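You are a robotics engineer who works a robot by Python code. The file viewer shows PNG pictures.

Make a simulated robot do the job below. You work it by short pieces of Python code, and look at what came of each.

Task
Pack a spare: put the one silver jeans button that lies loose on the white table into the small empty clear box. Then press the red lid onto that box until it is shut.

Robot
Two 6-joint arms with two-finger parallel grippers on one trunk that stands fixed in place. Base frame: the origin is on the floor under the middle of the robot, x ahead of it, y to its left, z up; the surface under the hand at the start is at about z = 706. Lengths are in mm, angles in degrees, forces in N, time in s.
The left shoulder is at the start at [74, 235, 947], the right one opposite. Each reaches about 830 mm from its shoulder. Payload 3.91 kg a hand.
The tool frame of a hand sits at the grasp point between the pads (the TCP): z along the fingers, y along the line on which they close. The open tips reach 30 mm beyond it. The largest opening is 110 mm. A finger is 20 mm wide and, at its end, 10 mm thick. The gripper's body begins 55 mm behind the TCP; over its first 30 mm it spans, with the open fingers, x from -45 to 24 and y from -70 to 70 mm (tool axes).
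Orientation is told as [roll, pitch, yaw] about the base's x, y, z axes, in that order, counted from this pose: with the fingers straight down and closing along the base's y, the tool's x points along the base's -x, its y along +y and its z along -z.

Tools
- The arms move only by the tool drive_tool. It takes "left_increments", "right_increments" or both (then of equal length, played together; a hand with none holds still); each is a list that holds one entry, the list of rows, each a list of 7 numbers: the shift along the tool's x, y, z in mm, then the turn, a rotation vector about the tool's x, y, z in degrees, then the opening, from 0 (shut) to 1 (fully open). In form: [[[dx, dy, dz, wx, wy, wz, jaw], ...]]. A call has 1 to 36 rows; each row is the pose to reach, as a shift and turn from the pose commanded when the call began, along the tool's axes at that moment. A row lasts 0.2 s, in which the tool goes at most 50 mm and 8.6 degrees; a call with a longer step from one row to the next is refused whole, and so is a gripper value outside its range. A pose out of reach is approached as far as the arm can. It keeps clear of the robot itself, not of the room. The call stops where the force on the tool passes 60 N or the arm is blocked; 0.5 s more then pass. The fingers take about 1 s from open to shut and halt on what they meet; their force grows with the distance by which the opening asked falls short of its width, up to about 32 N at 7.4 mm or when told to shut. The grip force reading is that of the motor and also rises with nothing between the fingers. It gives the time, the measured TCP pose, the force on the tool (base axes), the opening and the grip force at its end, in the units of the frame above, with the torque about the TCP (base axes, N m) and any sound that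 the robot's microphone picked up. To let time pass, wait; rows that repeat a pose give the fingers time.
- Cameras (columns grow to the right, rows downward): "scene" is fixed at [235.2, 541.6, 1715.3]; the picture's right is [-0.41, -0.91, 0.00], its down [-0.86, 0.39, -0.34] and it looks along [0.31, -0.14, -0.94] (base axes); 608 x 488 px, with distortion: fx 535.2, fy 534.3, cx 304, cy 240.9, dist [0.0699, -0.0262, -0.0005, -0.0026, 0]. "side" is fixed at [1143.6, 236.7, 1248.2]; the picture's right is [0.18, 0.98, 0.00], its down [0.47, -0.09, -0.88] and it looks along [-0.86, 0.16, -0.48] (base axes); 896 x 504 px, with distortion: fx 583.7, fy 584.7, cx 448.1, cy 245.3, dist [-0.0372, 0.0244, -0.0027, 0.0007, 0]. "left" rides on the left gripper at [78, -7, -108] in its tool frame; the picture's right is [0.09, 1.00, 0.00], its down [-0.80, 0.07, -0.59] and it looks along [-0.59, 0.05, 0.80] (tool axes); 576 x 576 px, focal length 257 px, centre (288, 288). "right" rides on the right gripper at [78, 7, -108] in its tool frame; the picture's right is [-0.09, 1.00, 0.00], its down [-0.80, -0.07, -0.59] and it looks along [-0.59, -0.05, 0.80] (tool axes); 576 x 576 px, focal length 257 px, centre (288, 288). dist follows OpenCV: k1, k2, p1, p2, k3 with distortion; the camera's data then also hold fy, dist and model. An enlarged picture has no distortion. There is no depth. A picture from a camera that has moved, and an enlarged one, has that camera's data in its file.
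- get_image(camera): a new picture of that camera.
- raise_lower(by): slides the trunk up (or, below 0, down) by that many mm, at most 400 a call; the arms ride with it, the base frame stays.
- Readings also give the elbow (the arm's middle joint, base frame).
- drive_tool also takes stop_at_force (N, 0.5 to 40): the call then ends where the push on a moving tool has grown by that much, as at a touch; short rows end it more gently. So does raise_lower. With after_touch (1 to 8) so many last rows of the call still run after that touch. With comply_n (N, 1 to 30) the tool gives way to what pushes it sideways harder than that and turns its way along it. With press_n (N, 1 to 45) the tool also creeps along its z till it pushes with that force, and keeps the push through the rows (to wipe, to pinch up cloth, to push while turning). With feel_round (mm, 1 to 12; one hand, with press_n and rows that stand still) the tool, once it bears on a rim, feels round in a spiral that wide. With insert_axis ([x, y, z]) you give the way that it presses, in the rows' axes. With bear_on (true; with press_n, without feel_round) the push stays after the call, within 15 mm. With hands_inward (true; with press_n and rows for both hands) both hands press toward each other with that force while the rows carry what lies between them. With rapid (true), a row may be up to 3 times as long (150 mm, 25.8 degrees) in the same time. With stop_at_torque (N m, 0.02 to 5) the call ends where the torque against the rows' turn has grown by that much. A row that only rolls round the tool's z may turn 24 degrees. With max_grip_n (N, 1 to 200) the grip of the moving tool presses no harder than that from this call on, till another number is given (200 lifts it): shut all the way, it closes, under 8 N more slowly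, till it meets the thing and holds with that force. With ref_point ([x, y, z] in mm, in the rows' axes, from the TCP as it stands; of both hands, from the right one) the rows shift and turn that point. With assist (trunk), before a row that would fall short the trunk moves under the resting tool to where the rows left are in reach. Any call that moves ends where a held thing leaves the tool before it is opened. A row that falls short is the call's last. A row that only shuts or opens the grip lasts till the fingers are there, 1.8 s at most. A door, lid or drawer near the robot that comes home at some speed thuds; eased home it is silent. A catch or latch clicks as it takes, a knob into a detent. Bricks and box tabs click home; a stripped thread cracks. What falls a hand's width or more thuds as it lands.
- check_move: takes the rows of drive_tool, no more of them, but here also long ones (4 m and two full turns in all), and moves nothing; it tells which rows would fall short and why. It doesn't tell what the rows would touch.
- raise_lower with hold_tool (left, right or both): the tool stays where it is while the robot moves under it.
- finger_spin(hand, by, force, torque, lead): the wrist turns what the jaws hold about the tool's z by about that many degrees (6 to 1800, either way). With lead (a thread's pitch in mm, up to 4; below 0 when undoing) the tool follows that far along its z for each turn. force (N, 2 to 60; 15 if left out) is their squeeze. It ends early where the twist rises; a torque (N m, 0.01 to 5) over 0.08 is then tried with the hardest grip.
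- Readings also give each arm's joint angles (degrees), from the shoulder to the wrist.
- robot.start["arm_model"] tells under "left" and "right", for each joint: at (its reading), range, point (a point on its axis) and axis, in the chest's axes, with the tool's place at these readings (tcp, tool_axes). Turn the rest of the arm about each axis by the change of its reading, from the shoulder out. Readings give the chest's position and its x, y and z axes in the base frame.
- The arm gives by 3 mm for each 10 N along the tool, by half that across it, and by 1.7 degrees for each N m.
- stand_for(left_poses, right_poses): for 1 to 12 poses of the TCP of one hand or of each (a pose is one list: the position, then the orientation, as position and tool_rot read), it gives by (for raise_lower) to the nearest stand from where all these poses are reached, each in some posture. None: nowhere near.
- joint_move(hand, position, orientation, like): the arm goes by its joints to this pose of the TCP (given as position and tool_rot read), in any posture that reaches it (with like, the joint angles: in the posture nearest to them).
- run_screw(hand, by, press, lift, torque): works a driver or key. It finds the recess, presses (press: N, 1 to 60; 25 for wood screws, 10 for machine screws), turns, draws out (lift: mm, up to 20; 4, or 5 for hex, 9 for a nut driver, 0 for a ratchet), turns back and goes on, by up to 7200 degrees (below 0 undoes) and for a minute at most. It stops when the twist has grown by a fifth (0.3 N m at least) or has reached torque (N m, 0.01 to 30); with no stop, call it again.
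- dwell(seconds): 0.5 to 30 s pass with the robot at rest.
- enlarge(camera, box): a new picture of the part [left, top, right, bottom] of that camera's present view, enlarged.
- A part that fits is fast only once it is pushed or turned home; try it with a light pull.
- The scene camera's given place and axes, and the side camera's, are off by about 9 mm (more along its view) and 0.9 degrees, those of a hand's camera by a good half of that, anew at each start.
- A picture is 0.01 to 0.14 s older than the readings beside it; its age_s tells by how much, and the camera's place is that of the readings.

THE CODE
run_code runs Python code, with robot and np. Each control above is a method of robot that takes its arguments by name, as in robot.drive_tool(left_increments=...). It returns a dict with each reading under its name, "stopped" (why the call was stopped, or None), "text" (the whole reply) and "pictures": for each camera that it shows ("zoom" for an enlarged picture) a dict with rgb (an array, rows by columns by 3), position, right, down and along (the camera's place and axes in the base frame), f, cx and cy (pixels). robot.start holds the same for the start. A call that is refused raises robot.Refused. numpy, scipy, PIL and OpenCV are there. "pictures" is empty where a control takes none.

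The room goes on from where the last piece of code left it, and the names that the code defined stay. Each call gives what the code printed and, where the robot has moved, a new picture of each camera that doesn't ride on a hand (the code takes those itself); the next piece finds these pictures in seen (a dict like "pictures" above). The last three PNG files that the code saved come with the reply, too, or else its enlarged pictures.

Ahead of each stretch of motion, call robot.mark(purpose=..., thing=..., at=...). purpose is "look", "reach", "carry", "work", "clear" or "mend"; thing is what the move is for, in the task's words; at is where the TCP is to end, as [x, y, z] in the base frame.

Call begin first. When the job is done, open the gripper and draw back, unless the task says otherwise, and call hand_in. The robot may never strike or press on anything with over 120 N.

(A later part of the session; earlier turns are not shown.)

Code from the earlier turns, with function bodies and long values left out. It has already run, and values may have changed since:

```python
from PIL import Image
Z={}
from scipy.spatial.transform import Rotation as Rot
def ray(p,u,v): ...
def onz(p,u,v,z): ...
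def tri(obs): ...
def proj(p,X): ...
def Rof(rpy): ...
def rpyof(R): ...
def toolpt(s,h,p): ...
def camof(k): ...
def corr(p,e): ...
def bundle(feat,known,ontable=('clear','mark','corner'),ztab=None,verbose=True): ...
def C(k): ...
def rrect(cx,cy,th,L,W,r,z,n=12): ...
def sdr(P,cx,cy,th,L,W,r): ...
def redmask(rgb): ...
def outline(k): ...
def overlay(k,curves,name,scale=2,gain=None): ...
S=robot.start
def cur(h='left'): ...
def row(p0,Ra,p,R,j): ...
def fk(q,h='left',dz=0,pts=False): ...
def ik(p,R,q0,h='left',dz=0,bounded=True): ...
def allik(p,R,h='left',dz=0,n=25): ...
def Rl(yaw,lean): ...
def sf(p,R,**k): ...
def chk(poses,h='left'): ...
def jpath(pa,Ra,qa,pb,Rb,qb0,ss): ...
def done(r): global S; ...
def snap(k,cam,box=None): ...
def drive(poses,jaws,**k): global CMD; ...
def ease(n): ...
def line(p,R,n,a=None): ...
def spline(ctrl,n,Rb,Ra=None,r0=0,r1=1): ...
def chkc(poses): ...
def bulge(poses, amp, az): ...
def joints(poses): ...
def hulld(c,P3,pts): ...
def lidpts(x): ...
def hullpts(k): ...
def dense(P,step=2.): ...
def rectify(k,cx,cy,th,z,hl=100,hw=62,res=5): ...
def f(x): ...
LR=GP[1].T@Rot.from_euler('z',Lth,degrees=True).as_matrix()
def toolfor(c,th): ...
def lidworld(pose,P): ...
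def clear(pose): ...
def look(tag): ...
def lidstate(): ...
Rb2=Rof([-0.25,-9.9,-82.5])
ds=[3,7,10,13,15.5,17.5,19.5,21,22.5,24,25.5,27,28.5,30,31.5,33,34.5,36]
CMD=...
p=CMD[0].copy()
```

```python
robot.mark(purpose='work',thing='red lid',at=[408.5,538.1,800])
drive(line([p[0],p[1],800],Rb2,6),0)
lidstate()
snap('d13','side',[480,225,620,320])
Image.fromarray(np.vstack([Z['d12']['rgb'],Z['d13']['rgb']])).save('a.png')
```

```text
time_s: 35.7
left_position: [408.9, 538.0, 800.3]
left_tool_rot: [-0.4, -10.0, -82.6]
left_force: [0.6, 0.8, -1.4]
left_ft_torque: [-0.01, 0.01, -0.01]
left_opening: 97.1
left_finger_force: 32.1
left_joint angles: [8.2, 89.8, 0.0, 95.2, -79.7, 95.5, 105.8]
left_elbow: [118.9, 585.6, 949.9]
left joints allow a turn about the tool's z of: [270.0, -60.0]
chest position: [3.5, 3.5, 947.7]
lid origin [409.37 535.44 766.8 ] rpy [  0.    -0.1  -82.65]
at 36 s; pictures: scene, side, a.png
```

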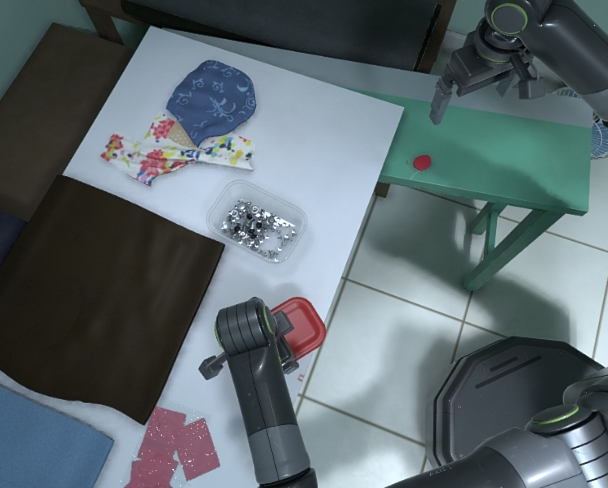

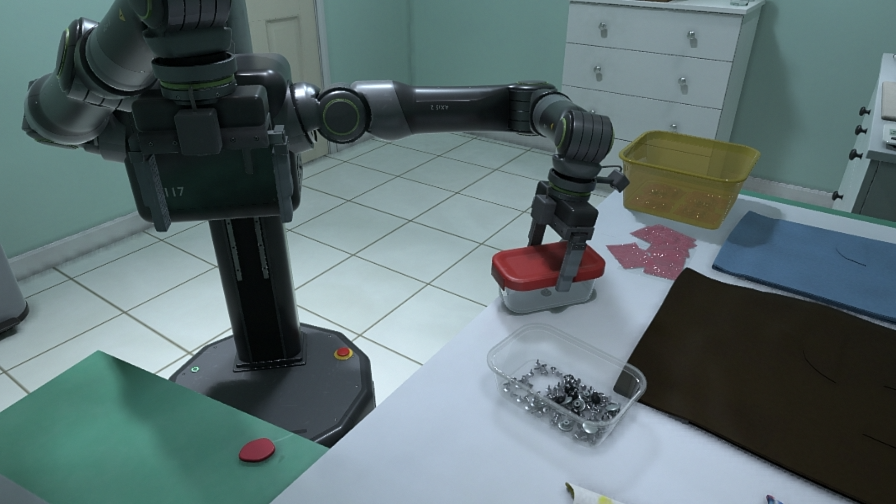

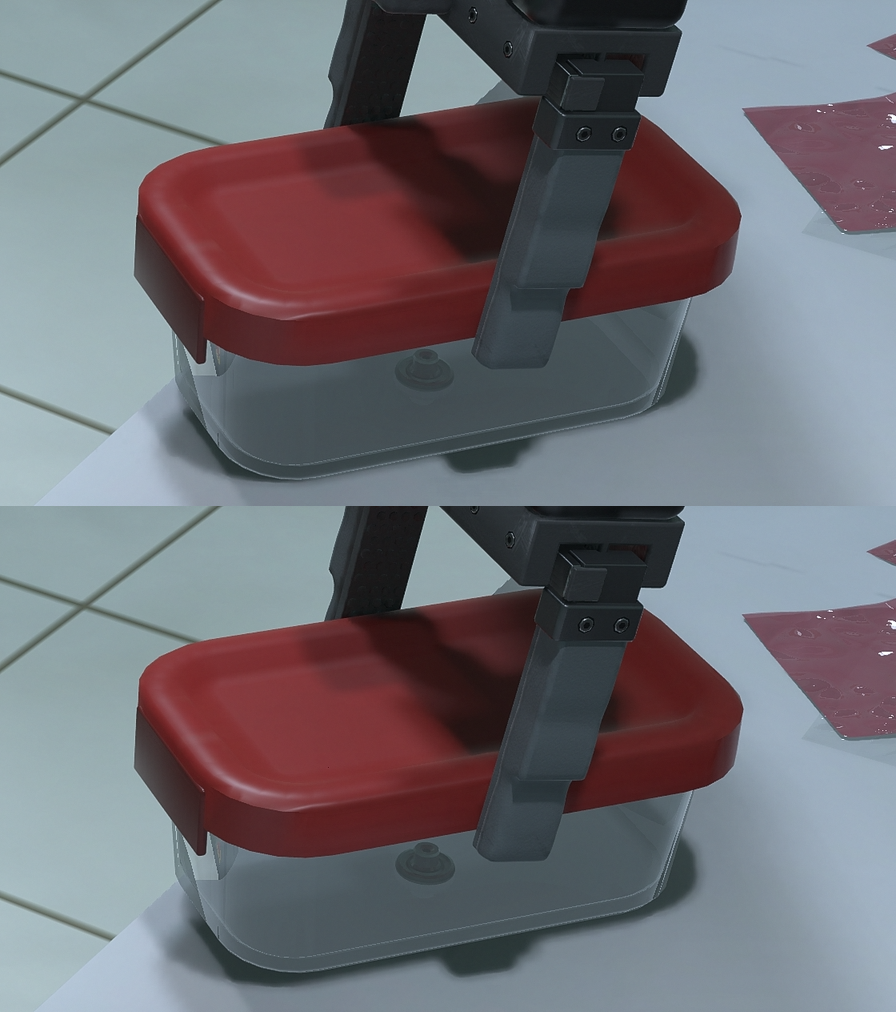

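```python
robot.mark(purpose='carry',thing='small clear box with red lid',at=[408.5,538.1,793.5])
drive(line([p[0],p[1],793.3],Rb2,4),0)
if S['stopped'] is None and S['left_position'][2]<794.8:
    end=[p[0],p[1]+8,890]
    pth=[(CMD[0].copy(),Rb2)]*3+line(end,Rb2,7)
    t=chkc(pth);print(t,joints(pth)[-1])
    if t.startswith('every'):
        robot.mark(purpose='clear',thing='red lid',at=[float(v) for v in end])
        drive(pth,110)
        snap('d14','side',[480,225,620,320]);snap('l14','left',[150,40,450,340])
```

```text
time_s: 36.8
left_position: [409.5, 537.9, 794.3]
left_tool_rot: [-0.4, -9.9, -82.6]
left_force: [-0.1, 0.3, 0.8]
left_ft_torque: [0.07, -0.03, -0.04]
left_opening: 97.1
left_finger_force: 31.9
left_joint angles: [7.5, 89.5, 0.0, 95.3, -80.2, 94.9, 105.6]
left_elbow: [114.3, 582.9, 947.6]
left joints allow a turn about the tool's z of: [270.0, -60.0]
chest position: [3.4, 3.2, 947.8]
every row is in reach [ 20.44  93.49   0.    89.92 -75.43 107.58 105.91   0.  ]
time_s: 39.4
left_position: [407.3, 546.0, 890.0]
left_tool_rot: [-0.5, -10.0, -82.6]
left_force: [-0.2, 0.5, -0.2]
left_ft_torque: [0.0, 0.0, 0.0]
left_opening: 110.2
left_finger_force: 0.0
left_joint angles: [20.9, 93.3, 0.0, 90.1, -75.7, 107.9, 106.1]
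left_elbow: [129.6, 580.9, 978.5]
left joints allow a turn about the tool's z of: [270.0, -60.0]
chest position: [3.6, 3.4, 947.8]
at 39 s; pictures: scene, side, 172_zoom.png, 173_zoom.png
```

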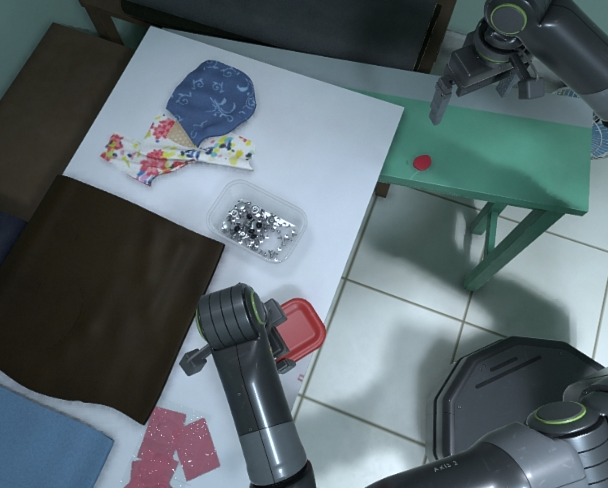

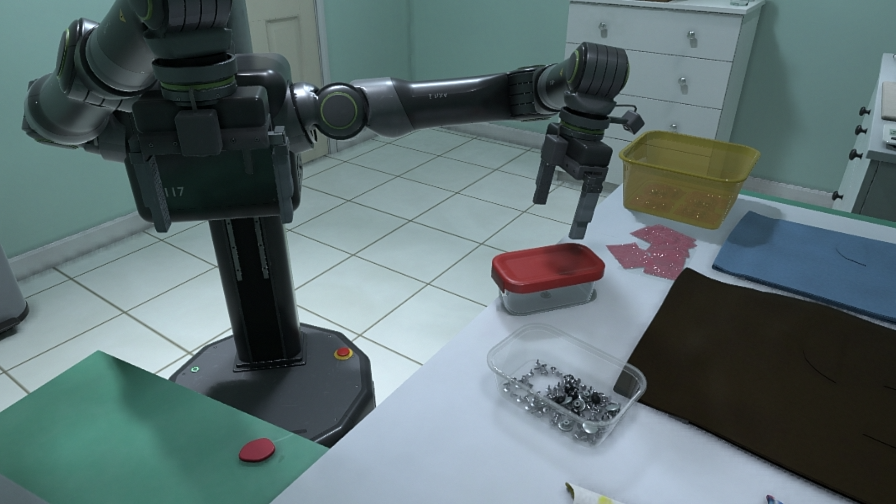

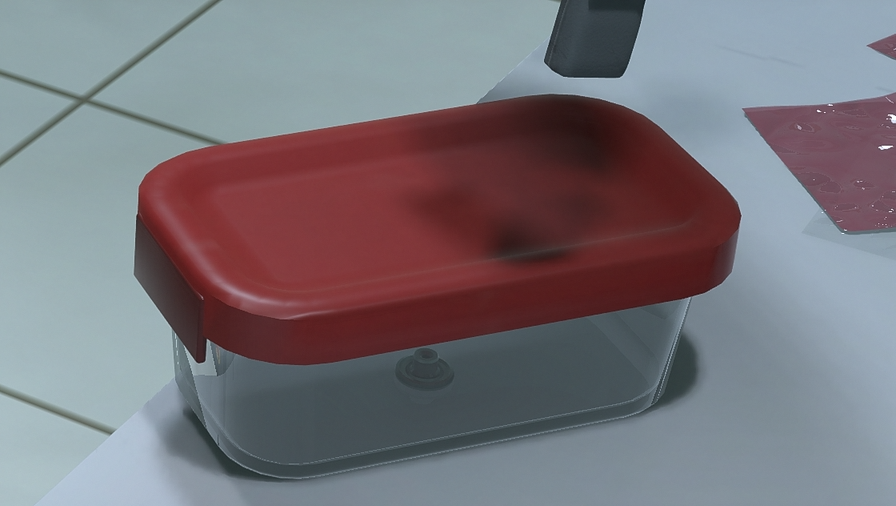

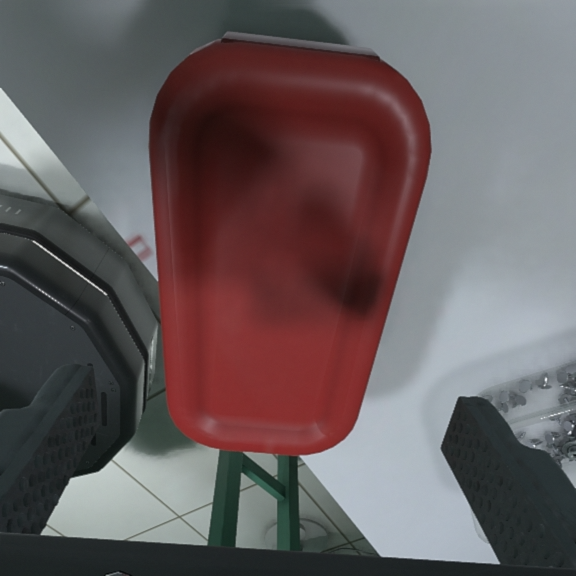

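Request:
hand_in()

```text
Handed in.
```

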